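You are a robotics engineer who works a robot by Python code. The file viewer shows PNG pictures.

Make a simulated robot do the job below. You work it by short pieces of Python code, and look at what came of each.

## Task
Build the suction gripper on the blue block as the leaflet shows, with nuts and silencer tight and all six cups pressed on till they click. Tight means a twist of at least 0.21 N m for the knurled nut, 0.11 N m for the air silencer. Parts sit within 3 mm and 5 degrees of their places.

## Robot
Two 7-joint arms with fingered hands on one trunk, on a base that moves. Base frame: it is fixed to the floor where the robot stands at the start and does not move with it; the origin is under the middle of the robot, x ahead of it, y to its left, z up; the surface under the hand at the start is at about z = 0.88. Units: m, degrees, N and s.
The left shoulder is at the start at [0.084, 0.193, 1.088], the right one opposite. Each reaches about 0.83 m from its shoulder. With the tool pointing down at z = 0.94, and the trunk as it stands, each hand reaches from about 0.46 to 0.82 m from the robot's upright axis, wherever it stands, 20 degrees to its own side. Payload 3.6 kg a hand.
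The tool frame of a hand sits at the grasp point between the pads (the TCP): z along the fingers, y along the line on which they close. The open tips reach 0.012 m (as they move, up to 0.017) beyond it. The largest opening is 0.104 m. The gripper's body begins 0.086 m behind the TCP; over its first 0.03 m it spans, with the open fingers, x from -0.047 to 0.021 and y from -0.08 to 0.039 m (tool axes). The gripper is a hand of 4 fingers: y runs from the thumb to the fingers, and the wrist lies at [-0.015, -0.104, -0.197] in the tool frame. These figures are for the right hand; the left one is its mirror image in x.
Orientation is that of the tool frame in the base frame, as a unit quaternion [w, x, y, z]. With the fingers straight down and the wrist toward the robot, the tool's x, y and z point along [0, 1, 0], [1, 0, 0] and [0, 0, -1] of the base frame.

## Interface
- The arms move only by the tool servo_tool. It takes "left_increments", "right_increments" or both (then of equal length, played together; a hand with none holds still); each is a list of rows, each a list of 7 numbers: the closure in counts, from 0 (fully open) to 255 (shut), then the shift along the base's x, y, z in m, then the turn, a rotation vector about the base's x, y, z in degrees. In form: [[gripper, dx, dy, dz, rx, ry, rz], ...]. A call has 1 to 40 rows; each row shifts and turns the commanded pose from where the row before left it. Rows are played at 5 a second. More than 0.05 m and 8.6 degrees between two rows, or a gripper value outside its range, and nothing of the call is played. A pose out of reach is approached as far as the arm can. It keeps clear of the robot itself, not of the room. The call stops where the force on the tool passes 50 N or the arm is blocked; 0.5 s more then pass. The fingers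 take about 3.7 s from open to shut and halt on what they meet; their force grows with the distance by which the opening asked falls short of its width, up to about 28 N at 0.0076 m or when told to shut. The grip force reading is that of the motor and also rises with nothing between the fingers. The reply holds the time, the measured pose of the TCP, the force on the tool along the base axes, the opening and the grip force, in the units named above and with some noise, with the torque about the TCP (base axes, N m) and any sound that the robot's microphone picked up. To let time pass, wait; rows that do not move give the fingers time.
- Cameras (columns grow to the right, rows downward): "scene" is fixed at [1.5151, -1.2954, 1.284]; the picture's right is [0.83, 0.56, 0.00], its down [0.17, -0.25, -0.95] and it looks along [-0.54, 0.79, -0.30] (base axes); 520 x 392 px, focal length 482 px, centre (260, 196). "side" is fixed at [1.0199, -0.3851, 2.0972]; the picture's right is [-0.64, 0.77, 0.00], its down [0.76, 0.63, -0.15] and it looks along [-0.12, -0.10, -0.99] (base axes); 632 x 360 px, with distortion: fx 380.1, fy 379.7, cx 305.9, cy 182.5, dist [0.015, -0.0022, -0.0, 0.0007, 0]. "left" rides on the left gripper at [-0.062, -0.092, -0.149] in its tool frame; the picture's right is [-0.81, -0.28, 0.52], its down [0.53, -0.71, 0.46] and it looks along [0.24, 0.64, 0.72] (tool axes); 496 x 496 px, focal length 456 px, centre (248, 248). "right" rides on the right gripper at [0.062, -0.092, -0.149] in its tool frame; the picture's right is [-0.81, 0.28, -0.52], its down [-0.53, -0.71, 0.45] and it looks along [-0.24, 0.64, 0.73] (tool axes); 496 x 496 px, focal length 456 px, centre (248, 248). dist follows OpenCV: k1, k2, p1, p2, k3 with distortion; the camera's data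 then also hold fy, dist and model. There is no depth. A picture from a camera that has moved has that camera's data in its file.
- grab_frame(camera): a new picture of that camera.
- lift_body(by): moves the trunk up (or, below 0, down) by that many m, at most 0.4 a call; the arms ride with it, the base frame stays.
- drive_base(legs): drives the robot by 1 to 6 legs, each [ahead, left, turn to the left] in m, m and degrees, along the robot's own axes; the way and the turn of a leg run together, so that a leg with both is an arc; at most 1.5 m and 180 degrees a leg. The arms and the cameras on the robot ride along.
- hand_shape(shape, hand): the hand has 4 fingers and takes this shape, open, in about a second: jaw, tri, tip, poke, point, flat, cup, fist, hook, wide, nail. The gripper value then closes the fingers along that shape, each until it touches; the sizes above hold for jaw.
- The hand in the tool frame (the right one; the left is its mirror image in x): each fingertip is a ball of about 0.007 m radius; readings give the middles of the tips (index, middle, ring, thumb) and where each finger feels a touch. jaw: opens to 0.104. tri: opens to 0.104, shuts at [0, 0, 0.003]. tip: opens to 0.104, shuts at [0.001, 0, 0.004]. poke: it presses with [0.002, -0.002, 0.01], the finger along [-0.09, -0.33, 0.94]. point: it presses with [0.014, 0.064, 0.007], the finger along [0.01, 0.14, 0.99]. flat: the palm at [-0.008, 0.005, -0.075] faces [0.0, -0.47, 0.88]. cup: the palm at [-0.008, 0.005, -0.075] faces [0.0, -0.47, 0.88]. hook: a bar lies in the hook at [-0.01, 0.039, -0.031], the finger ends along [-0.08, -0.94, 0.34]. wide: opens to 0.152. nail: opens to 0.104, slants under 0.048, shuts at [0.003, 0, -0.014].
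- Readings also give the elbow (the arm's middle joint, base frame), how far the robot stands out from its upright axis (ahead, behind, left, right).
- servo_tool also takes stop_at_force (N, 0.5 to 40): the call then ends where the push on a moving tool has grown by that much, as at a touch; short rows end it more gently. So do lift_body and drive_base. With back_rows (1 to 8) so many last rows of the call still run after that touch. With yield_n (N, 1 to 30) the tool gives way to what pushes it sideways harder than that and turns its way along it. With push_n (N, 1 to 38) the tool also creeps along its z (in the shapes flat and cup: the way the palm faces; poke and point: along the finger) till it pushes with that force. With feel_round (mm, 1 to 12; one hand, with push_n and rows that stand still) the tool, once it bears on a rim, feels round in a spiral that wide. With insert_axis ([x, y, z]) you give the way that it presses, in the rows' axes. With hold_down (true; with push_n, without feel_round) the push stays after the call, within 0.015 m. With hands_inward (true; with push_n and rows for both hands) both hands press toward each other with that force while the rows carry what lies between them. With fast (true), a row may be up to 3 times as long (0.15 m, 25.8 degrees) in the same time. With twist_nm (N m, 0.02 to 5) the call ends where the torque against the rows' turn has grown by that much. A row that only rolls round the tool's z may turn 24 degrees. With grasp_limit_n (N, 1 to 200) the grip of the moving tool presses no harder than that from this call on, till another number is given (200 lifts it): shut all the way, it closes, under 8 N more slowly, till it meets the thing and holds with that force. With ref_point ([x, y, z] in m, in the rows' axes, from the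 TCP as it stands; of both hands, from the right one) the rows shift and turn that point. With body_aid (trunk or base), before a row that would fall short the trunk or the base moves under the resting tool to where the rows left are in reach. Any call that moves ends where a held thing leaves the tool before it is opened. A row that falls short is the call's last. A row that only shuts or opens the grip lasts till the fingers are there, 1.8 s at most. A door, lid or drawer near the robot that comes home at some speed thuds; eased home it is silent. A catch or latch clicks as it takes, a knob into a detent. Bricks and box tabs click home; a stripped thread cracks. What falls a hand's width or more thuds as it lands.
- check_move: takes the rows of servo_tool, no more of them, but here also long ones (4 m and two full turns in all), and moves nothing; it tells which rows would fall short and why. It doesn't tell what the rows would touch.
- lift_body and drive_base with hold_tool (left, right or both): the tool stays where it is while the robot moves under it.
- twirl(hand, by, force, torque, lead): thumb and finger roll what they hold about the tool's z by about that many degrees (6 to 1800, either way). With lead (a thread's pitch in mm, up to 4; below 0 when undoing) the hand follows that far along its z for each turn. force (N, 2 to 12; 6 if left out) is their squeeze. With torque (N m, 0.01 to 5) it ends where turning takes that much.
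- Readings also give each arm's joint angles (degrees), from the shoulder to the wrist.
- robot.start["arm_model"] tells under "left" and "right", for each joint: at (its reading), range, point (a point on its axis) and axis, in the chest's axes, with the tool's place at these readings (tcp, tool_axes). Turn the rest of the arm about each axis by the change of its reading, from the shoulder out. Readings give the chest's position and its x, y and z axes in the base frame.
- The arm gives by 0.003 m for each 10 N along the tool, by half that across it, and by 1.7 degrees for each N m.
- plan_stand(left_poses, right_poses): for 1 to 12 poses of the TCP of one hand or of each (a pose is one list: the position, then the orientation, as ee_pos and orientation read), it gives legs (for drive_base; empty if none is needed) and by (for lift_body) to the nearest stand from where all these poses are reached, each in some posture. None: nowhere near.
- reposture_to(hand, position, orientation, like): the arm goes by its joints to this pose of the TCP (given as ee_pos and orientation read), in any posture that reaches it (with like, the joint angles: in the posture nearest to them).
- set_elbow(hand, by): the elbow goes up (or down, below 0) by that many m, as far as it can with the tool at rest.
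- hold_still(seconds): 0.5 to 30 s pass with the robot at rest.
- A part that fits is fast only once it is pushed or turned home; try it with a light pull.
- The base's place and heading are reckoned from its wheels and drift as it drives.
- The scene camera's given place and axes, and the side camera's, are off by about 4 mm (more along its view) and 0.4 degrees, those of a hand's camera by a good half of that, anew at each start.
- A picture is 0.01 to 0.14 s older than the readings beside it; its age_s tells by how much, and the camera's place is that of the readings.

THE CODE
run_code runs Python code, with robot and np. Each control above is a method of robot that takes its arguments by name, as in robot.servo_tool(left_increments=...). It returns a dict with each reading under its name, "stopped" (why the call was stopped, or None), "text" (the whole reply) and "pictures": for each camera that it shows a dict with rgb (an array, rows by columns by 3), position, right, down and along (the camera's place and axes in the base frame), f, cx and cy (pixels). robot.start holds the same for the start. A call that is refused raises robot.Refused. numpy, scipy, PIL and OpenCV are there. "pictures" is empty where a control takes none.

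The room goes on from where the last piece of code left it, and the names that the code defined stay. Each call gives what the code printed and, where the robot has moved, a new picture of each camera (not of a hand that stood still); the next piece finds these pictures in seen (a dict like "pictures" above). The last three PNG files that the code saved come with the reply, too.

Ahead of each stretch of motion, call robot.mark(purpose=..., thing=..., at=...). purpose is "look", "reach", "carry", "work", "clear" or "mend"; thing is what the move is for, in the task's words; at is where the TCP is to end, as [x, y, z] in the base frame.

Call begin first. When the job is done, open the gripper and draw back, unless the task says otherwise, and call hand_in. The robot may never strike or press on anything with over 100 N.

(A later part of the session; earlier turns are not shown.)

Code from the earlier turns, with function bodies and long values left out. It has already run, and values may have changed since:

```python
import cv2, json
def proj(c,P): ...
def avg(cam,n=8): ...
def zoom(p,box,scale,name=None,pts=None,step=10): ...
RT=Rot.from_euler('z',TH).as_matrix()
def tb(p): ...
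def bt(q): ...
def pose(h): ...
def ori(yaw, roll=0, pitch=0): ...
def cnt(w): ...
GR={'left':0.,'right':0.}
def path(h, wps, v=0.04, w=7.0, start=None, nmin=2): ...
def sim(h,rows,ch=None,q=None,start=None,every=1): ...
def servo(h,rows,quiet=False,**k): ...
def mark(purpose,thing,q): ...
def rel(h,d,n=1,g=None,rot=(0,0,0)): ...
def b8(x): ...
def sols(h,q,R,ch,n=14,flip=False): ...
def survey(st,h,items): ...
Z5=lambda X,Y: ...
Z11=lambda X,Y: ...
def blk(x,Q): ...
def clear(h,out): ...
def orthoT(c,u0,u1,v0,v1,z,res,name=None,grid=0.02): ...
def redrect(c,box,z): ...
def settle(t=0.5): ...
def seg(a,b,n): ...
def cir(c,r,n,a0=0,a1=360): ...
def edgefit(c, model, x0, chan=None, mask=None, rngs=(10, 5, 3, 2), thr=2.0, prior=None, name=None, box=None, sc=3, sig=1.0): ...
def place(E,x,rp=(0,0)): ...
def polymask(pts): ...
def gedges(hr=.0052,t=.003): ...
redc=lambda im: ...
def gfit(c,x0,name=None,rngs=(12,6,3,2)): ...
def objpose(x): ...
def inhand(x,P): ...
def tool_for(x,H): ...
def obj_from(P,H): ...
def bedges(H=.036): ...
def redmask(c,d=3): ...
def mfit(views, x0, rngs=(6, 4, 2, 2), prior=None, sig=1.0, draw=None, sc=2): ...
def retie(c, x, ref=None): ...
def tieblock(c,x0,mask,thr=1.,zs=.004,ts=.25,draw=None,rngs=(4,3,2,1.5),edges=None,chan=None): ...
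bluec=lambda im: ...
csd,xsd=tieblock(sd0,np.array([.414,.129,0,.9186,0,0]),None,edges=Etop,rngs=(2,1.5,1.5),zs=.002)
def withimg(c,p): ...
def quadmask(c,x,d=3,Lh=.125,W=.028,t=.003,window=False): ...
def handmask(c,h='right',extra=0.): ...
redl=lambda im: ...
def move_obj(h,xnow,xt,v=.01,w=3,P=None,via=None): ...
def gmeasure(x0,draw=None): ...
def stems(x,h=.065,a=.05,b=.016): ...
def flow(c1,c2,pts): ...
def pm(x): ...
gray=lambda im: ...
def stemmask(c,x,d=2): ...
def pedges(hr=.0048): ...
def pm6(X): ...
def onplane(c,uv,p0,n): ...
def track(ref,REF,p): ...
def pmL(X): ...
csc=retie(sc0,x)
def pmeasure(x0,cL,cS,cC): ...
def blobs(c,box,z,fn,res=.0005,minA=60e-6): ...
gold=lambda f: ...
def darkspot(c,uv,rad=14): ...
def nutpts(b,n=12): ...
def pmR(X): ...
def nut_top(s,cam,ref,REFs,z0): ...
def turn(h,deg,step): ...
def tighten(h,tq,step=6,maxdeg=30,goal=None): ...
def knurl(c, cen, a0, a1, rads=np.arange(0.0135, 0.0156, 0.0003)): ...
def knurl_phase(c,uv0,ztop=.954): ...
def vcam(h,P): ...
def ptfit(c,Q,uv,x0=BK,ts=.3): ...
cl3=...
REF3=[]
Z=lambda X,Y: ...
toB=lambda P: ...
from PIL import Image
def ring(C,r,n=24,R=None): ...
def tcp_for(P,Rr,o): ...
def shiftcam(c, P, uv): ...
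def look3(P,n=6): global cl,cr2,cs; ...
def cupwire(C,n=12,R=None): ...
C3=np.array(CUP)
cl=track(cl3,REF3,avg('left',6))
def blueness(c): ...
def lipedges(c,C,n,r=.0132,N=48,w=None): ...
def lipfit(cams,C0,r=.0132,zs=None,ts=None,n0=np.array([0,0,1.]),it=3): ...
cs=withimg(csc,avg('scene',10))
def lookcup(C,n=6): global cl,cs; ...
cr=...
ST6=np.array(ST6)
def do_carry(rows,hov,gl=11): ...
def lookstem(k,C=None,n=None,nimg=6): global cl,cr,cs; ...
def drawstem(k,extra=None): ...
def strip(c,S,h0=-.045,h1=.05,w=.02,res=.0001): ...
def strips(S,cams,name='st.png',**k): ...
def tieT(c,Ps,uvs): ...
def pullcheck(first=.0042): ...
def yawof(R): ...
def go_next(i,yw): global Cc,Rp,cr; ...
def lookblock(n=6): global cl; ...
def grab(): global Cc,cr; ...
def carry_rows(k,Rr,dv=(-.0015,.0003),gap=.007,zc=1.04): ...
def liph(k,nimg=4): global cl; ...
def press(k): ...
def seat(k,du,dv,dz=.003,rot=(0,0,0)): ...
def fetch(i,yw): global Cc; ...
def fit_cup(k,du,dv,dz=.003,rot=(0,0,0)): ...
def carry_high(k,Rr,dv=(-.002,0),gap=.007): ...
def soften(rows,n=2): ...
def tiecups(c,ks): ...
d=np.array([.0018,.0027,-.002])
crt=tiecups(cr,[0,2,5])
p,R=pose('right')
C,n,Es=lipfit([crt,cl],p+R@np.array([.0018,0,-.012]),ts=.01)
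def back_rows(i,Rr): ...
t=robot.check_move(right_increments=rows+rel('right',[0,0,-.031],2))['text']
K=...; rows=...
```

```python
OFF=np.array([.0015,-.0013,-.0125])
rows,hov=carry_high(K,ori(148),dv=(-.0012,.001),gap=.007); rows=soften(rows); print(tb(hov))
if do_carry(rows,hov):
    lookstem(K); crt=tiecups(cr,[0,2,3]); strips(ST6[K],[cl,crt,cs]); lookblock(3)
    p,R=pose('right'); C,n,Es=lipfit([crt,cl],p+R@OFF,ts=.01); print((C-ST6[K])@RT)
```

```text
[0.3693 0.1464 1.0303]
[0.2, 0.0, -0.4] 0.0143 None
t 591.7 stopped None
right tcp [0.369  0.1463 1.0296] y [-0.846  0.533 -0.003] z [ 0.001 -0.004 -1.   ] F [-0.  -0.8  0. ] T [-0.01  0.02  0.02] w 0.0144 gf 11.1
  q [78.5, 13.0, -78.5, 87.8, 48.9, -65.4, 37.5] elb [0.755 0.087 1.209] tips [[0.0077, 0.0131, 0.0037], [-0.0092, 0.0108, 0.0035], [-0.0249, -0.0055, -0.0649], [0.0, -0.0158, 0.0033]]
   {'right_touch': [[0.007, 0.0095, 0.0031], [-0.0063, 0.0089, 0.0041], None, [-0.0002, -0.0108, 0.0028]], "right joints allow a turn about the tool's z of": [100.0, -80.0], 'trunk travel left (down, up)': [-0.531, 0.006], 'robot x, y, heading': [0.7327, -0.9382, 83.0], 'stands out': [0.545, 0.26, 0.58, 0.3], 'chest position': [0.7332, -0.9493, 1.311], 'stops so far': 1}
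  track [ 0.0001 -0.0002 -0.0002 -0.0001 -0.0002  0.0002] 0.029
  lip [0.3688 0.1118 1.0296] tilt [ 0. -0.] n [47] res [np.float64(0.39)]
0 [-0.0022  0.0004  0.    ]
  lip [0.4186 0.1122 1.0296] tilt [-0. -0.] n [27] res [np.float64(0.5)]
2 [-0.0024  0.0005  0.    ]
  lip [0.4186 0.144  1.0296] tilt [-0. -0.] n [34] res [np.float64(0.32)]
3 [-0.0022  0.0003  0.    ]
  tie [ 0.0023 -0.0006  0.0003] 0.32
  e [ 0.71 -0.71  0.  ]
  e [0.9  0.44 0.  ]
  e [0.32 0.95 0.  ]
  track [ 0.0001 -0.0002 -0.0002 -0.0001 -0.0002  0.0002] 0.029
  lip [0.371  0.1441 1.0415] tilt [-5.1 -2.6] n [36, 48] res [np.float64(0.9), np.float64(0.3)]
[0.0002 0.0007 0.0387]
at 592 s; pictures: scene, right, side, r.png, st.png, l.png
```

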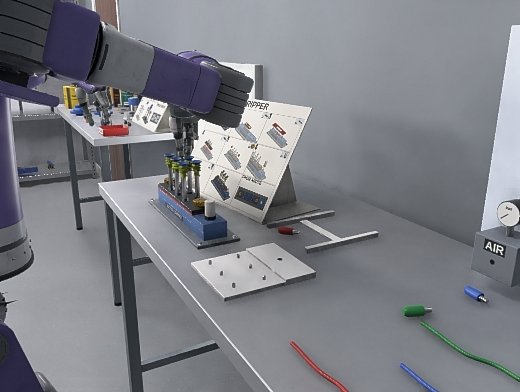

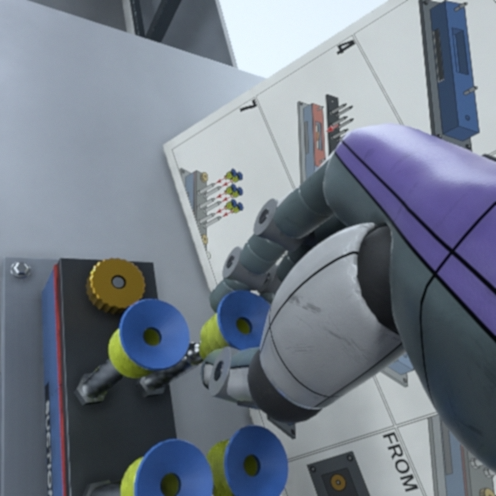

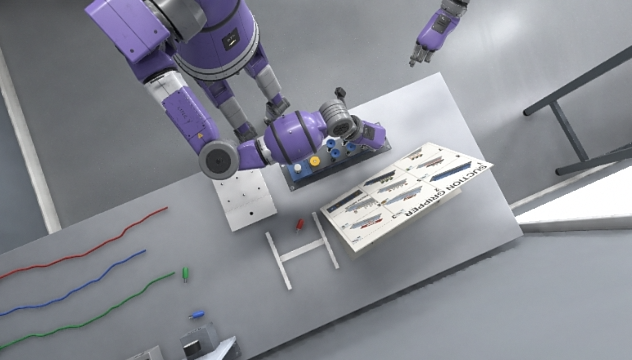

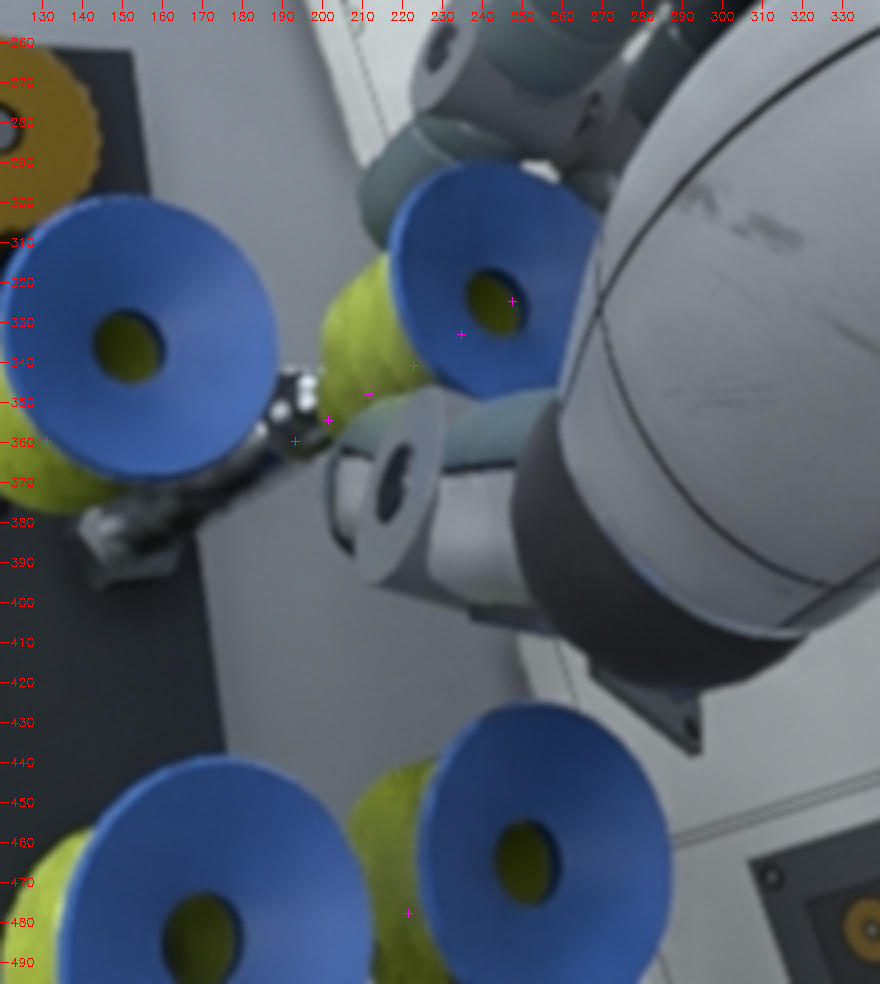

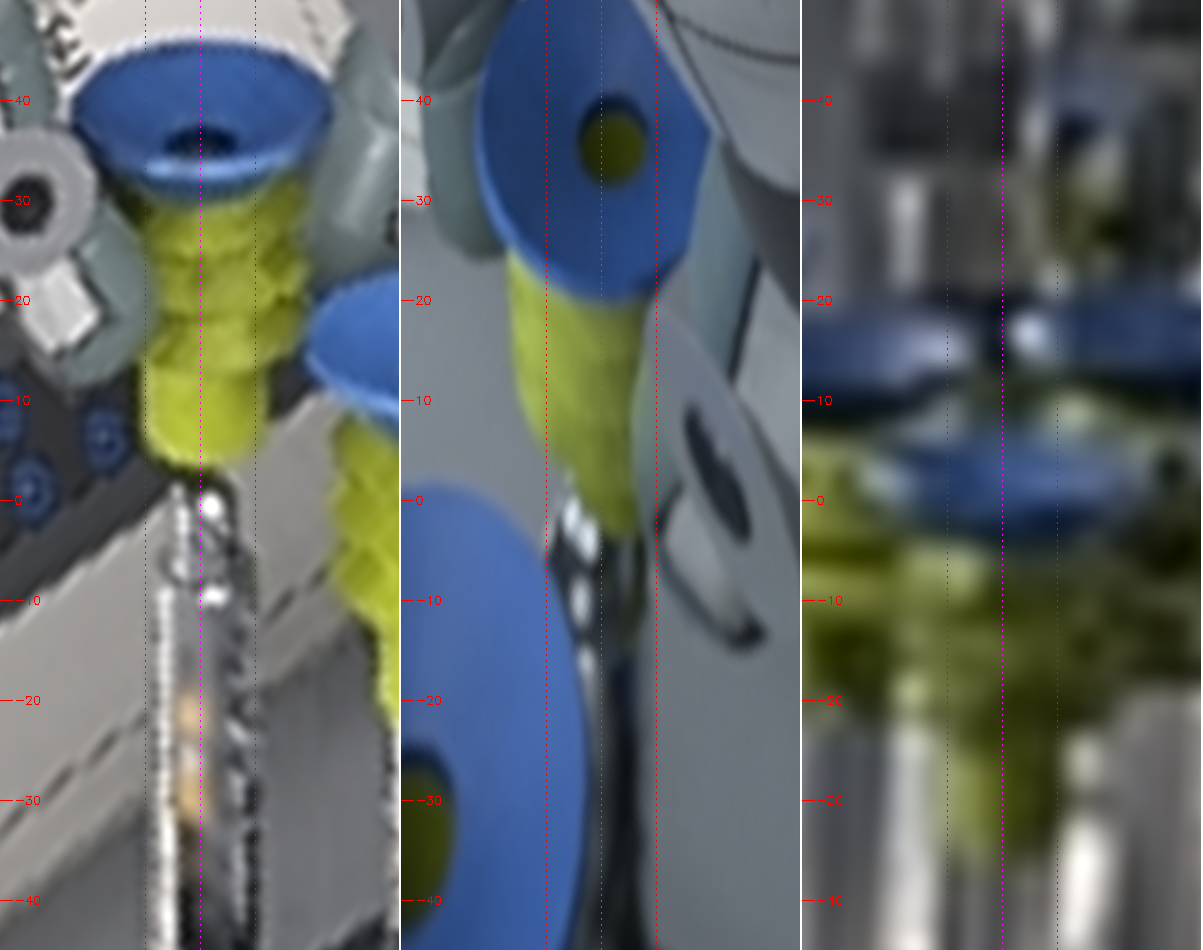

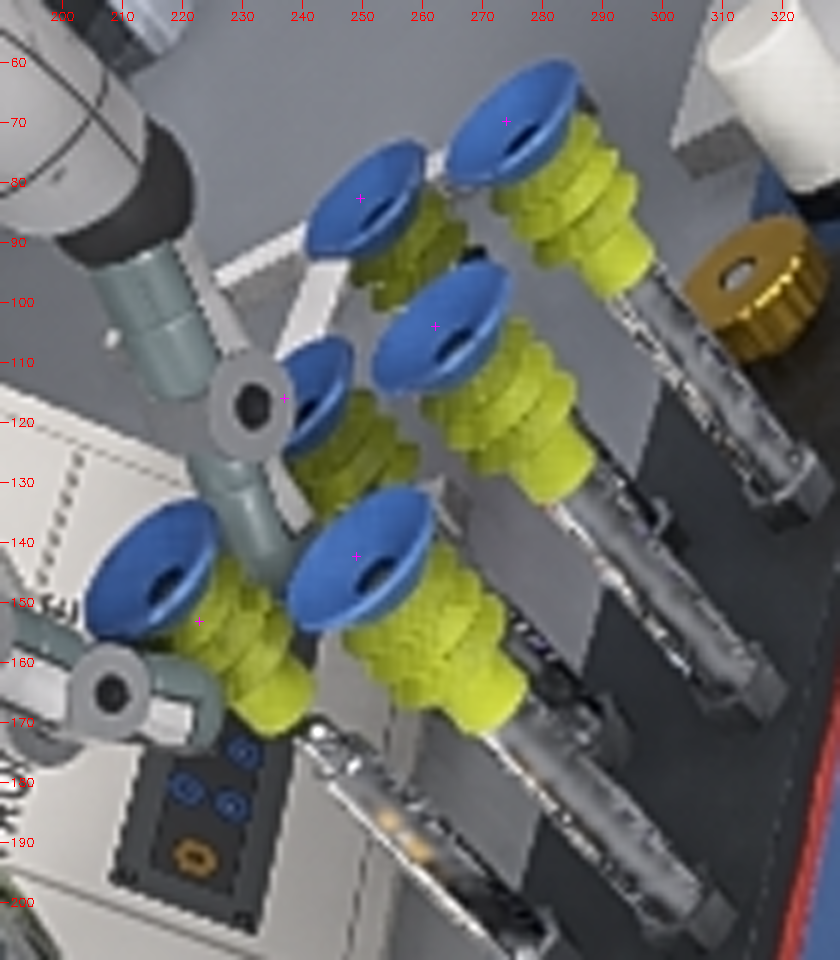

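```python
fit_cup(K,-.0011,-.0013,dz=.0025)
```

```text
t 594.7 stopped stopped in row 12 (right hand): the force on the tool changed by as much as was asked; the commanded pose now lies on the row's line, as far along as the tool got
right tcp [0.3693 0.1468 1.0187] y [-0.846  0.533 -0.003] z [ 0.001 -0.004 -1.   ] F [-0.6 -0.9  1. ] T [0.03 0.   0.01] w 0.0146 gf 10.9
  q [78.0, 12.8, -79.9, 86.8, 48.3, -63.7, 38.0] elb [0.754 0.082 1.204] tips [[0.0077, 0.0131, 0.0037], [-0.0083, 0.0124, 0.0043], [-0.0249, -0.0055, -0.0649], [-0.0002, -0.0169, 0.003]]
   {'right_touch': [[0.0059, 0.0086, 0.0036], [-0.0048, 0.0093, 0.0041], None, [-0.0001, -0.0111, 0.0031]], "right joints allow a turn about the tool's z of": [100.0, -80.0], 'trunk travel left (down, up)': [-0.531, 0.005], 'robot x, y, heading': [0.7327, -0.9382, 83.0], 'stands out': [0.545, 0.26, 0.58, 0.298], 'chest position': [0.7326, -0.9512, 1.311], 'stops so far': 1, 'stopped in row 12 (right hand)': "the force on the tool changed by as much as was asked; the commanded pose now lies on the row's line, as far along as the tool got"}
sank 0.010900000000000132
  track [ 0.0002 -0.0003 -0.0004 -0.0002 -0.0005  0.    ] 0.045
  lip [0.3761 0.148  1.027 ] tilt [-5.9 -2.9] n [45] res [np.float64(0.27)]
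  lip height over barb top 0.0275, side 0.0004
t 596.0 stopped None
right tcp [0.368  0.1447 1.0165] y [-0.846  0.533  0.003] z [-0.004 -0.001 -1.   ] F [ 2.6 -0.3 12.5] T [-0.03 -0.   -0.01] w 0.0149 gf 16.2
  q [77.6, 12.7, -79.9, 86.6, 47.9, -63.2, 38.0] elb [0.753 0.081 1.204] tips [[0.0082, 0.0119, 0.0039], [-0.0091, 0.0125, 0.0029], [-0.0249, -0.0055, -0.0649], [-0.0005, -0.015, 0.0036]]
   {'left_mean force': [-0.14, 0.01, -0.24], 'right_mean force': [0.91, -1.09, 8.93], 'right_touch': [[0.0073, 0.0082, 0.0035], [-0.0053, 0.0085, 0.004], None, [-0.0006, -0.0122, 0.0032]], "right joints allow a turn about the tool's z of": [100.0, -80.0], 'trunk travel left (down, up)': [-0.531, 0.005], 'robot x, y, heading': [0.7327, -0.9382, 83.0], 'stands out': [0.545, 0.26, 0.58, 0.298], 'chest position': [0.7327, -0.9508, 1.312], 'heard': 'snap', 'stops so far': 1}
sank 0.0021999999999999797 heard snap
  up 0.0084 F -3.53 [0.1, 0.2, -4.9] z 1.0187 None
  track [-0.0001  0.0003  0.0007 -0.0001  0.     -0.0002] 0.043
  lip [0.3747 0.1464 1.0268] tilt [-6.5 -3.3] n [43] res [np.float64(0.27)]
  lip height over barb top 0.0263, side 0.0006
  track [-0.0001  0.0003  0.0007 -0.0001 -0.     -0.0002] 0.045
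  e [ 0.71 -0.71  0.  ]
  e [0.9  0.43 0.  ]
  e [0.32 0.95 0.  ]
HOLDS
at 597 s; pictures: scene, right, side, sc.png, r.png, st.png
```

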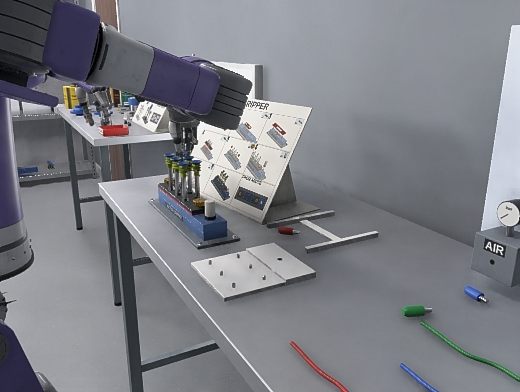

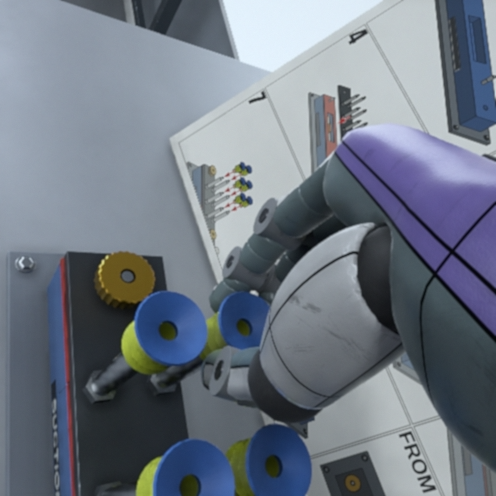

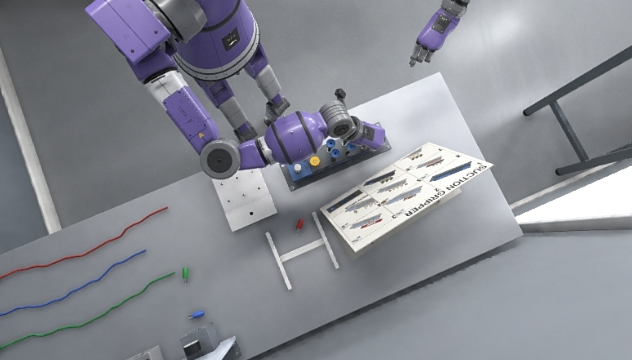

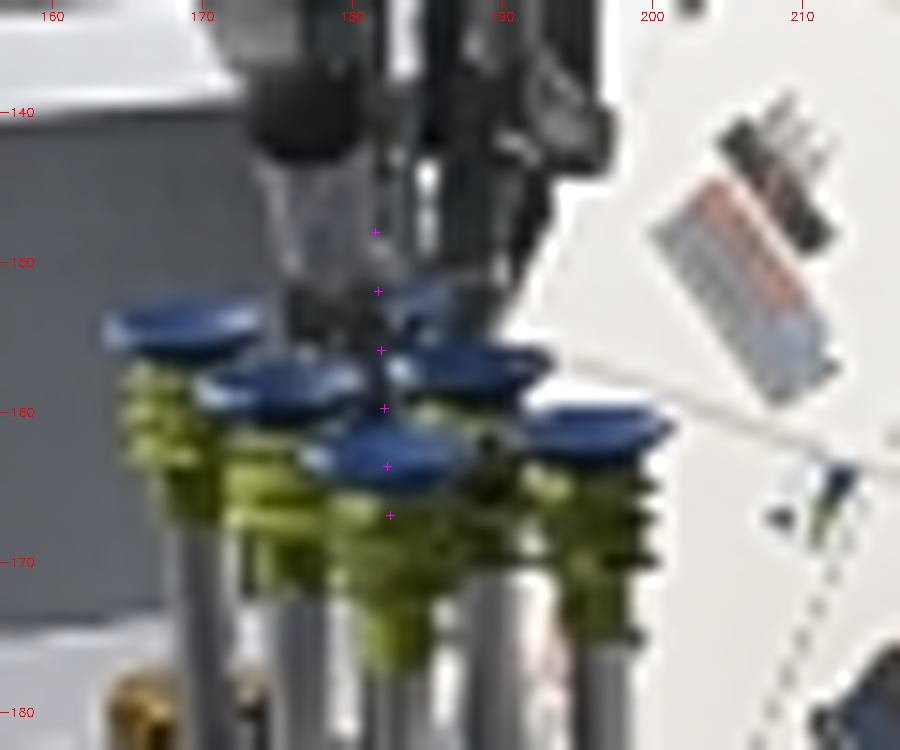

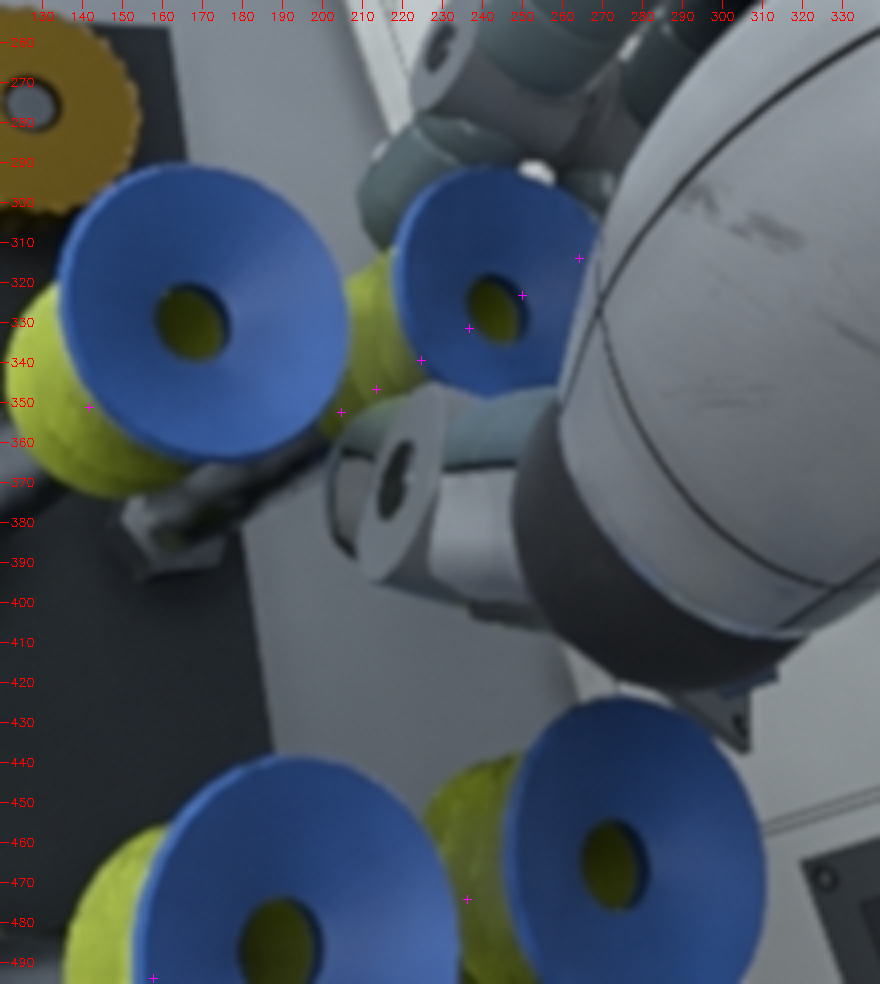

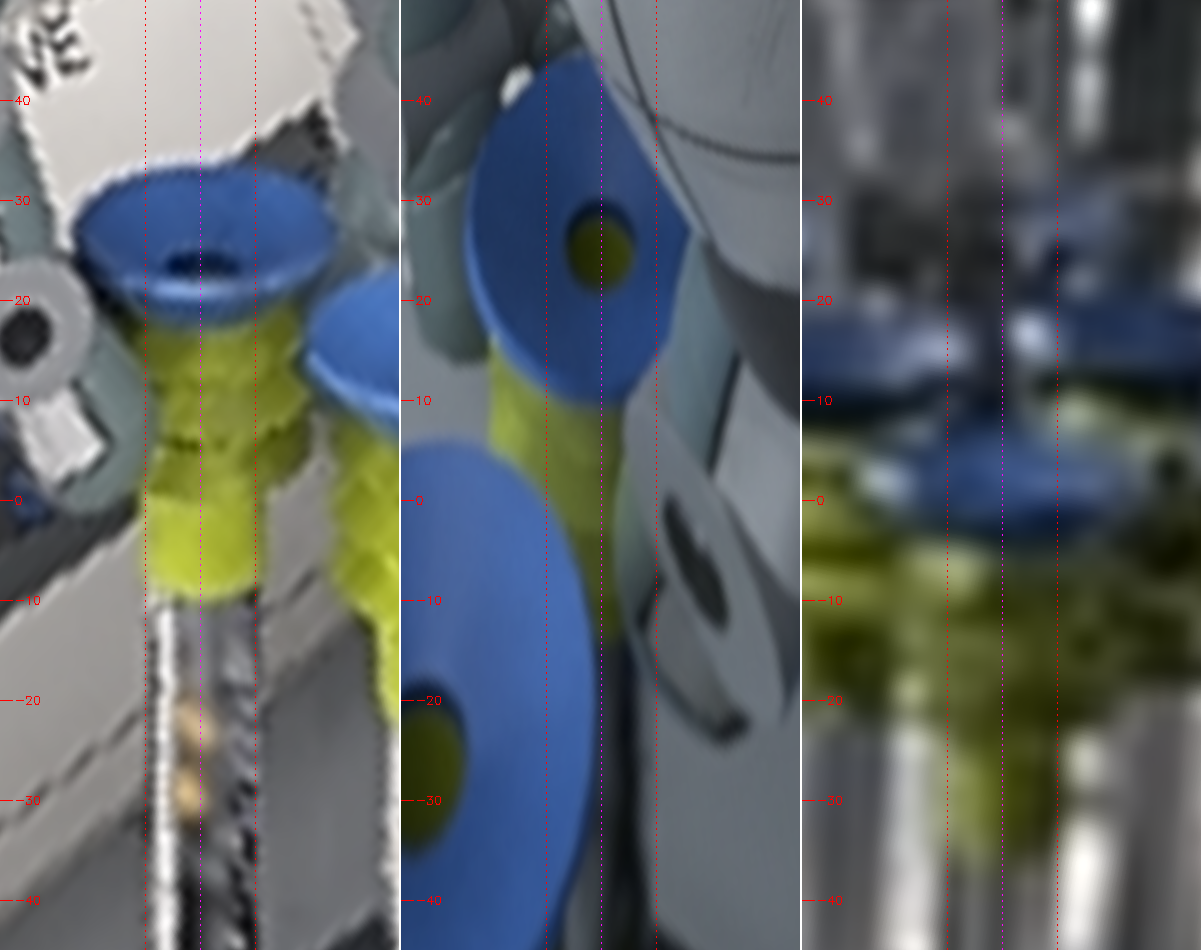

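```python
p,R=pose('right'); b=tb(p); tg=bt([.46,.02,1.16])
GR['right']=cnt(.036)
rows=rel('right',[0,0,.006],1)+rel('right',[0,0,.022],2)+path('right',[(bt([b[0]+.004,b[1]-.004,1.07]),R,cnt(.036)),(tg,ori(148),0)],v=.025,start=(p+[0,0,.028],R))
GR['right']=255
o=sim('right',rows,every=4); t=robot.check_move(right_increments=rows)['text']; print(clear('right',o),t)
if t.startswith('every'):
    mark('clear','cup',tg)
    r=servo('right',rel('right',[0,0,-.001],1,g=cnt(.036)),quiet=True); print(r['right_width'],r['right_force'],r.get('heard'))
    if r['right_width']>.031:
        r=servo('right',rows)
        cl=track(cl3,REF3,avg('left',8)); cs=withimg(csc,avg('scene',12)); cd=withimg(csd,avg('side',12))
        zoom(cl,(170,20,420,320),4,'l.png',step=50)
        zoom(cs,(135,135,265,260),8,'sc.png',step=20)
        zoom(cd,(270,110,400,200),9,'sd.png',pts=proj(cd,ST6+[0,0,.0265]),step=20)
        for k in range(6):
            C,n,Es=lipfit([cl],ST6[k]+[0,0,.0265],ts=.01,zs=.0005); o_,d=cl['position'],C-cl['position']; s=((ST6[k]-o_)[:2]@d[:2])/(d[:2]@d[:2]); X=o_+s*d
            print(k,'height %.4f side %.4f'%(X[2]-ST6[k][2],np.linalg.norm((X-ST6[k])[:2])))
```

```text
0 tcp [0.369 0.146 1.025] elb [0.754 0.084 1.207] wr [0.466 0.103 1.222] [ 78.  13. -79.  88.  49. -65.  38.] 0.0001
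4 tcp [0.374 0.141 1.073] elb [0.757 0.092 1.231] wr [0.471 0.098 1.271] [ 83.  14. -77.  92.  53. -70.  39.] 0.0
8 tcp [0.402 0.105 1.128] elb [0.777 0.1   1.255] wr [0.499 0.063 1.325] [ 87.  18. -74. 105.  56. -78.  45.] 0.0
12 tcp [0.444 0.044 1.158] elb [0.797 0.103 1.267] wr [0.541 0.001 1.355] [ 89.  22. -71. 121.  59. -87.  56.] 0.0
14 tcp [0.46 0.02 1.16] elb [0.802 0.104 1.268] wr [ 0.557 -0.022  1.357] [ 89.  23. -71. 127.  59. -90.  60.] 0.0001
(np.float64(0.125), 0, 'knuck') every row is in reach
right fingertips at the last pose, as now bent (base frame): [[0.698, -0.584, 1.157], [0.713, -0.576, 1.158], [0.736, -0.582, 1.226], [0.72, -0.605, 1.158]]
0.0347 [0.2, 0.0, 0.4] None
t 602.8 stopped None
right tcp [0.458  0.0185 1.1585] y [-0.85   0.527  0.001] z [-0.001 -0.001 -1.   ] F [0.2 0.4 0.1] T [0.04 0.01 0.01] w 0.0984 gf 0.1
  q [87.9, 21.9, -70.2, 126.9, 58.7, -90.7, 59.5] elb [0.798 0.101 1.266] tips [[0.009, 0.0542, 0.0039], [-0.0083, 0.0595, 0.0022], [-0.0261, -0.0071, -0.0547], [0.0, -0.0587, 0.0011]]
   {"right joints allow a turn about the tool's z of": [140.0, -220.0], 'trunk travel left (down, up)': [-0.531, 0.005], 'robot x, y, heading': [0.7326, -0.9382, 83.0], 'stands out': [0.459, 0.26, 0.58, 0.351], 'chest position': [0.7309, -0.9493, 1.3111], 'stops so far': 1}
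  track [-0.     -0.0001 -0.0001 -0.0002 -0.0001 -0.    ] 0.029
  lip [0.3715 0.1114 1.0293] tilt [-2.8 -1.5] n [43] res [np.float64(0.25)]
0 height 0.0267 side 0.0003
  lip [0.3714 0.1426 1.0293] tilt [-5.6 -2.9] n [43] res [np.float64(0.28)]
1 height 0.0265 side 0.0010
  lip [0.4213 0.1115 1.0293] tilt [-4.2 -2.1] n [45] res [np.float64(0.23)]
2 height 0.0265 side 0.0003
  lip [0.4206 0.1431 1.0293] tilt [-4.7 -2.6] n [45] res [np.float64(0.29)]
3 height 0.0262 side 0.0003
  lip [0.4708 0.1113 1.0292] tilt [-5.3 -2.7] n [48] res [np.float64(0.18)]
4 height 0.0262 side 0.0005
  lip [0.4702 0.1429 1.0293] tilt [-5.1 -2.7] n [45] res [np.float64(0.21)]
5 height 0.0260 side 0.0005
at 603 s; pictures: scene, right, side, l.png, sc.png, sd.png
```

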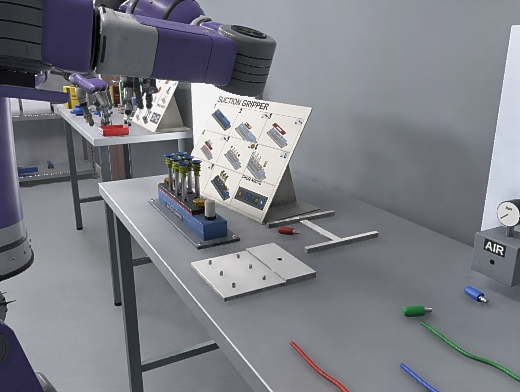

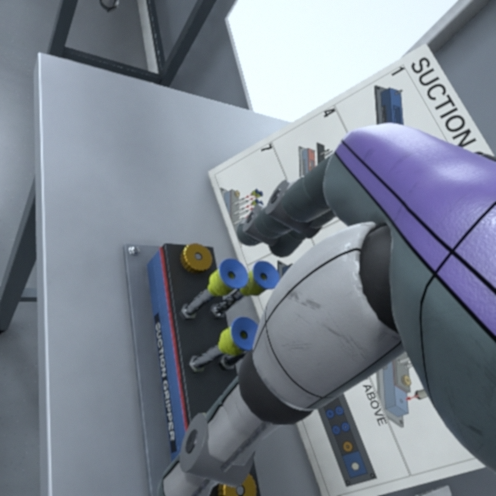

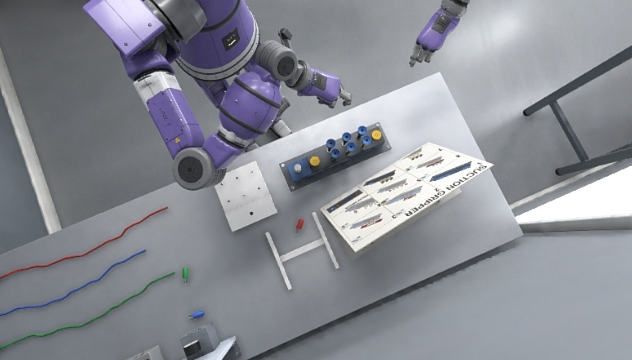

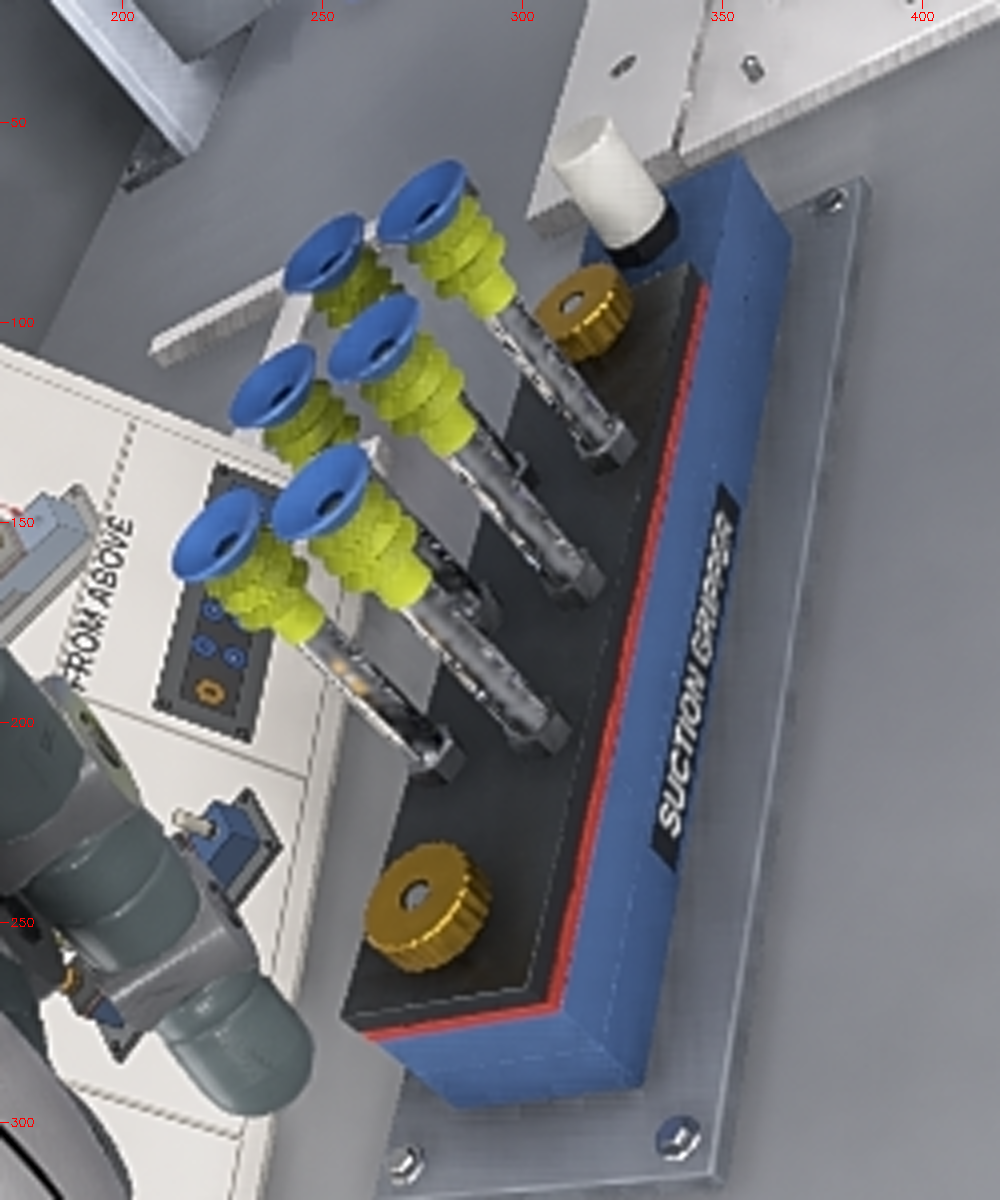

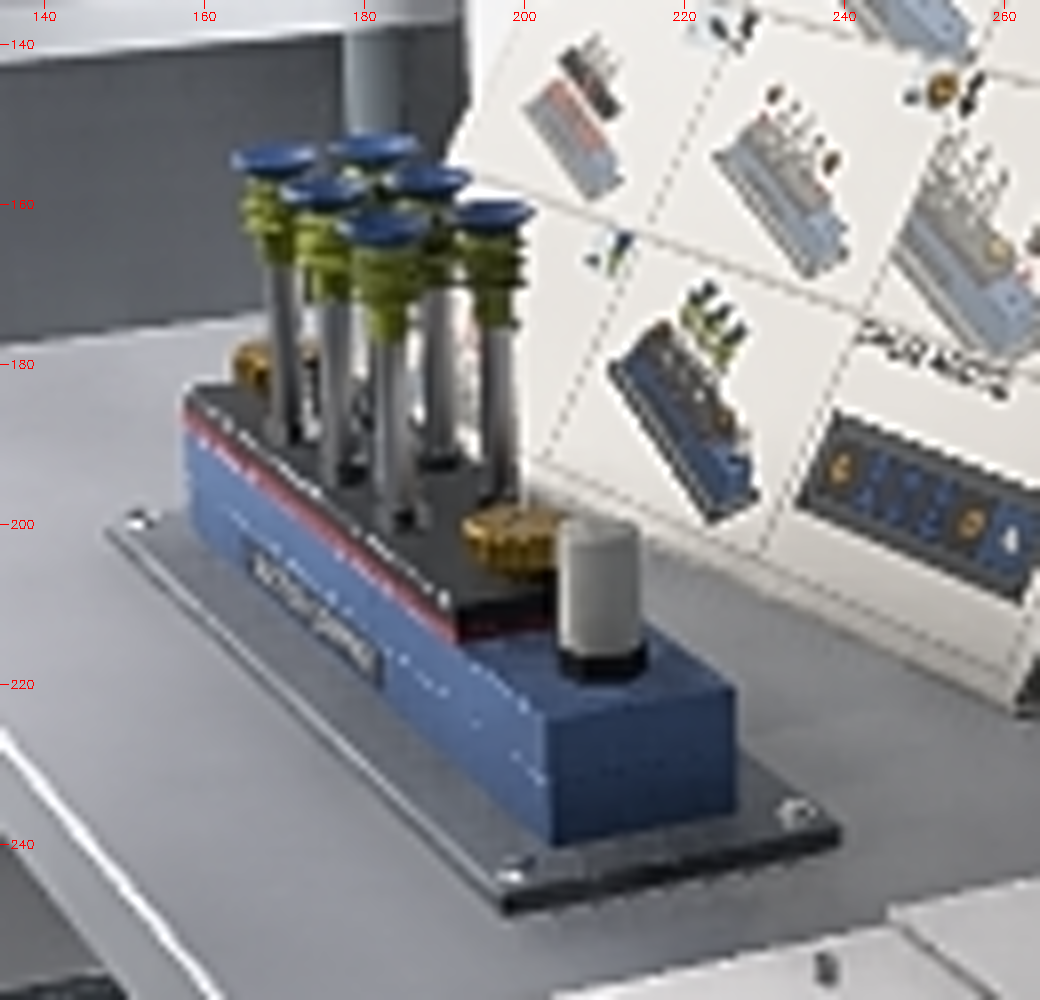

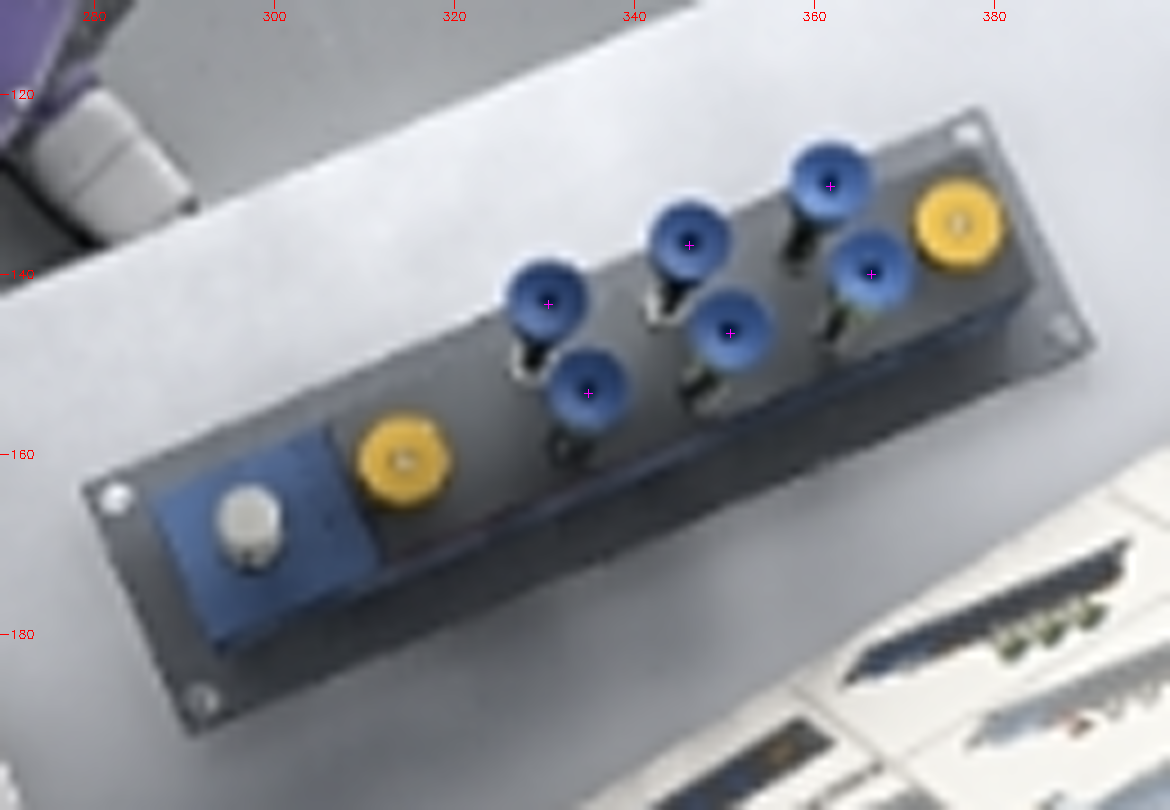

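```python
a=robot.start['pictures']['side']['rgb']; b_=avg('side',4)['rgb']
Image.fromarray(cv2.resize(np.concatenate([a,b_],0),None,fx=1.8,fy=1.8,interpolation=cv2.INTER_CUBIC)).save('cmp1.png')
a=robot.start['pictures']['scene']['rgb']; b_=avg('scene',4)['rgb']
Image.fromarray(cv2.resize(np.concatenate([a,b_],0),None,fx=1.7,fy=1.7,interpolation=cv2.INTER_CUBIC)).save('cmp2.png')
```

```text
at 603 s; pictures: cmp1.png, cmp2.png
```

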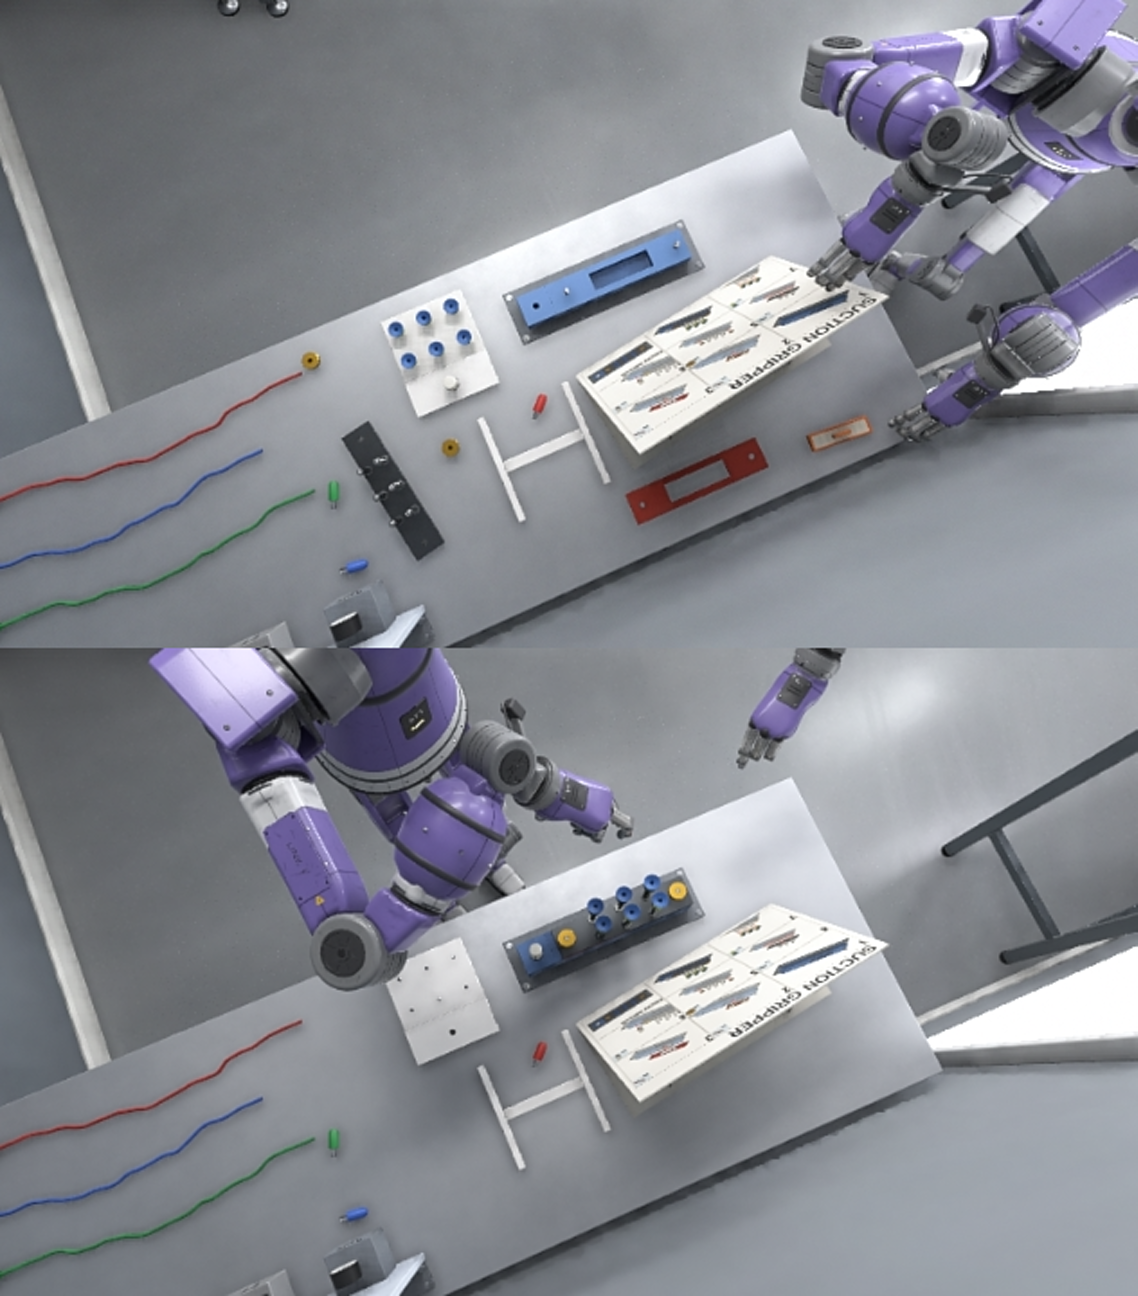

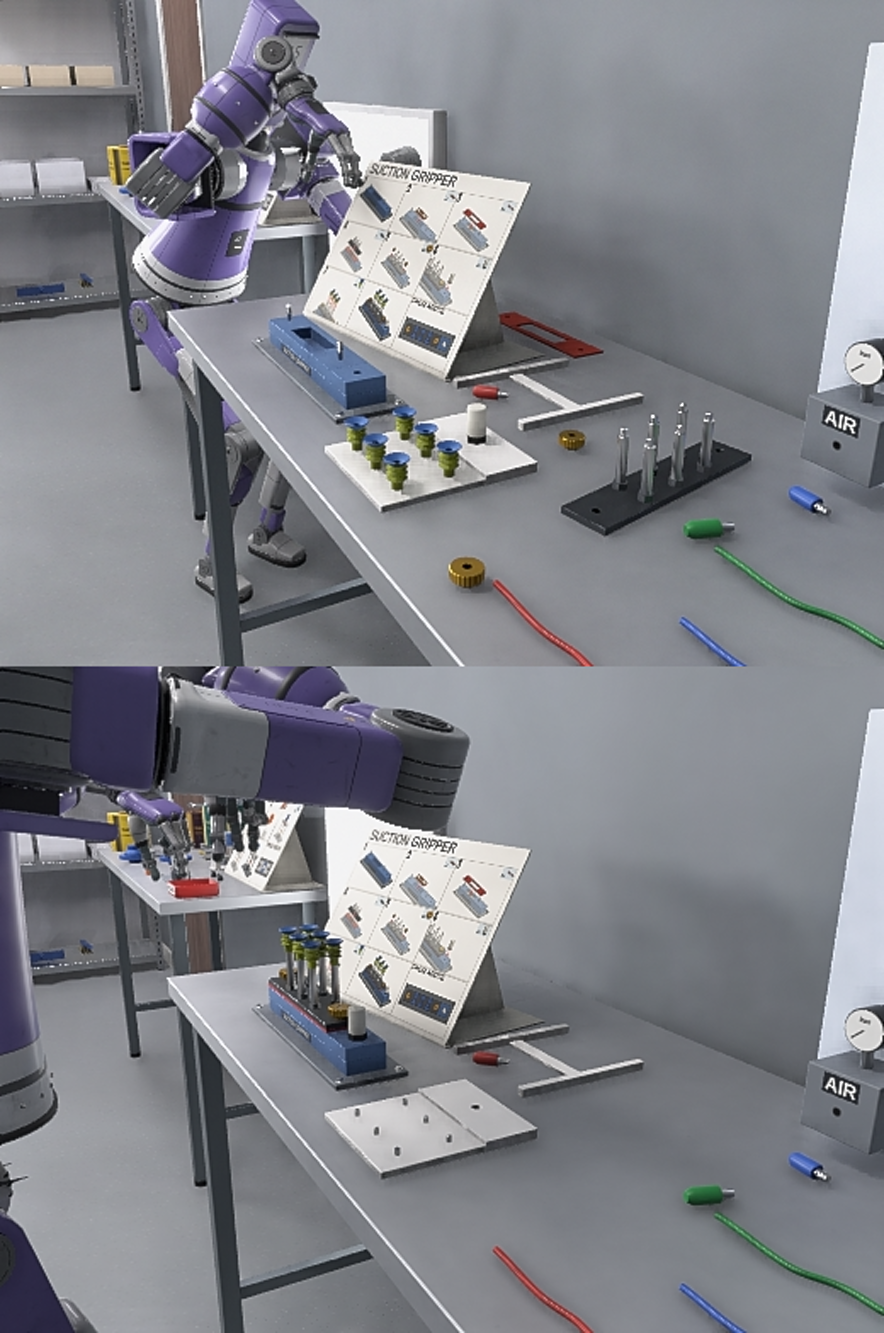

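Request:
hand_in()

```text
Handed in.
```

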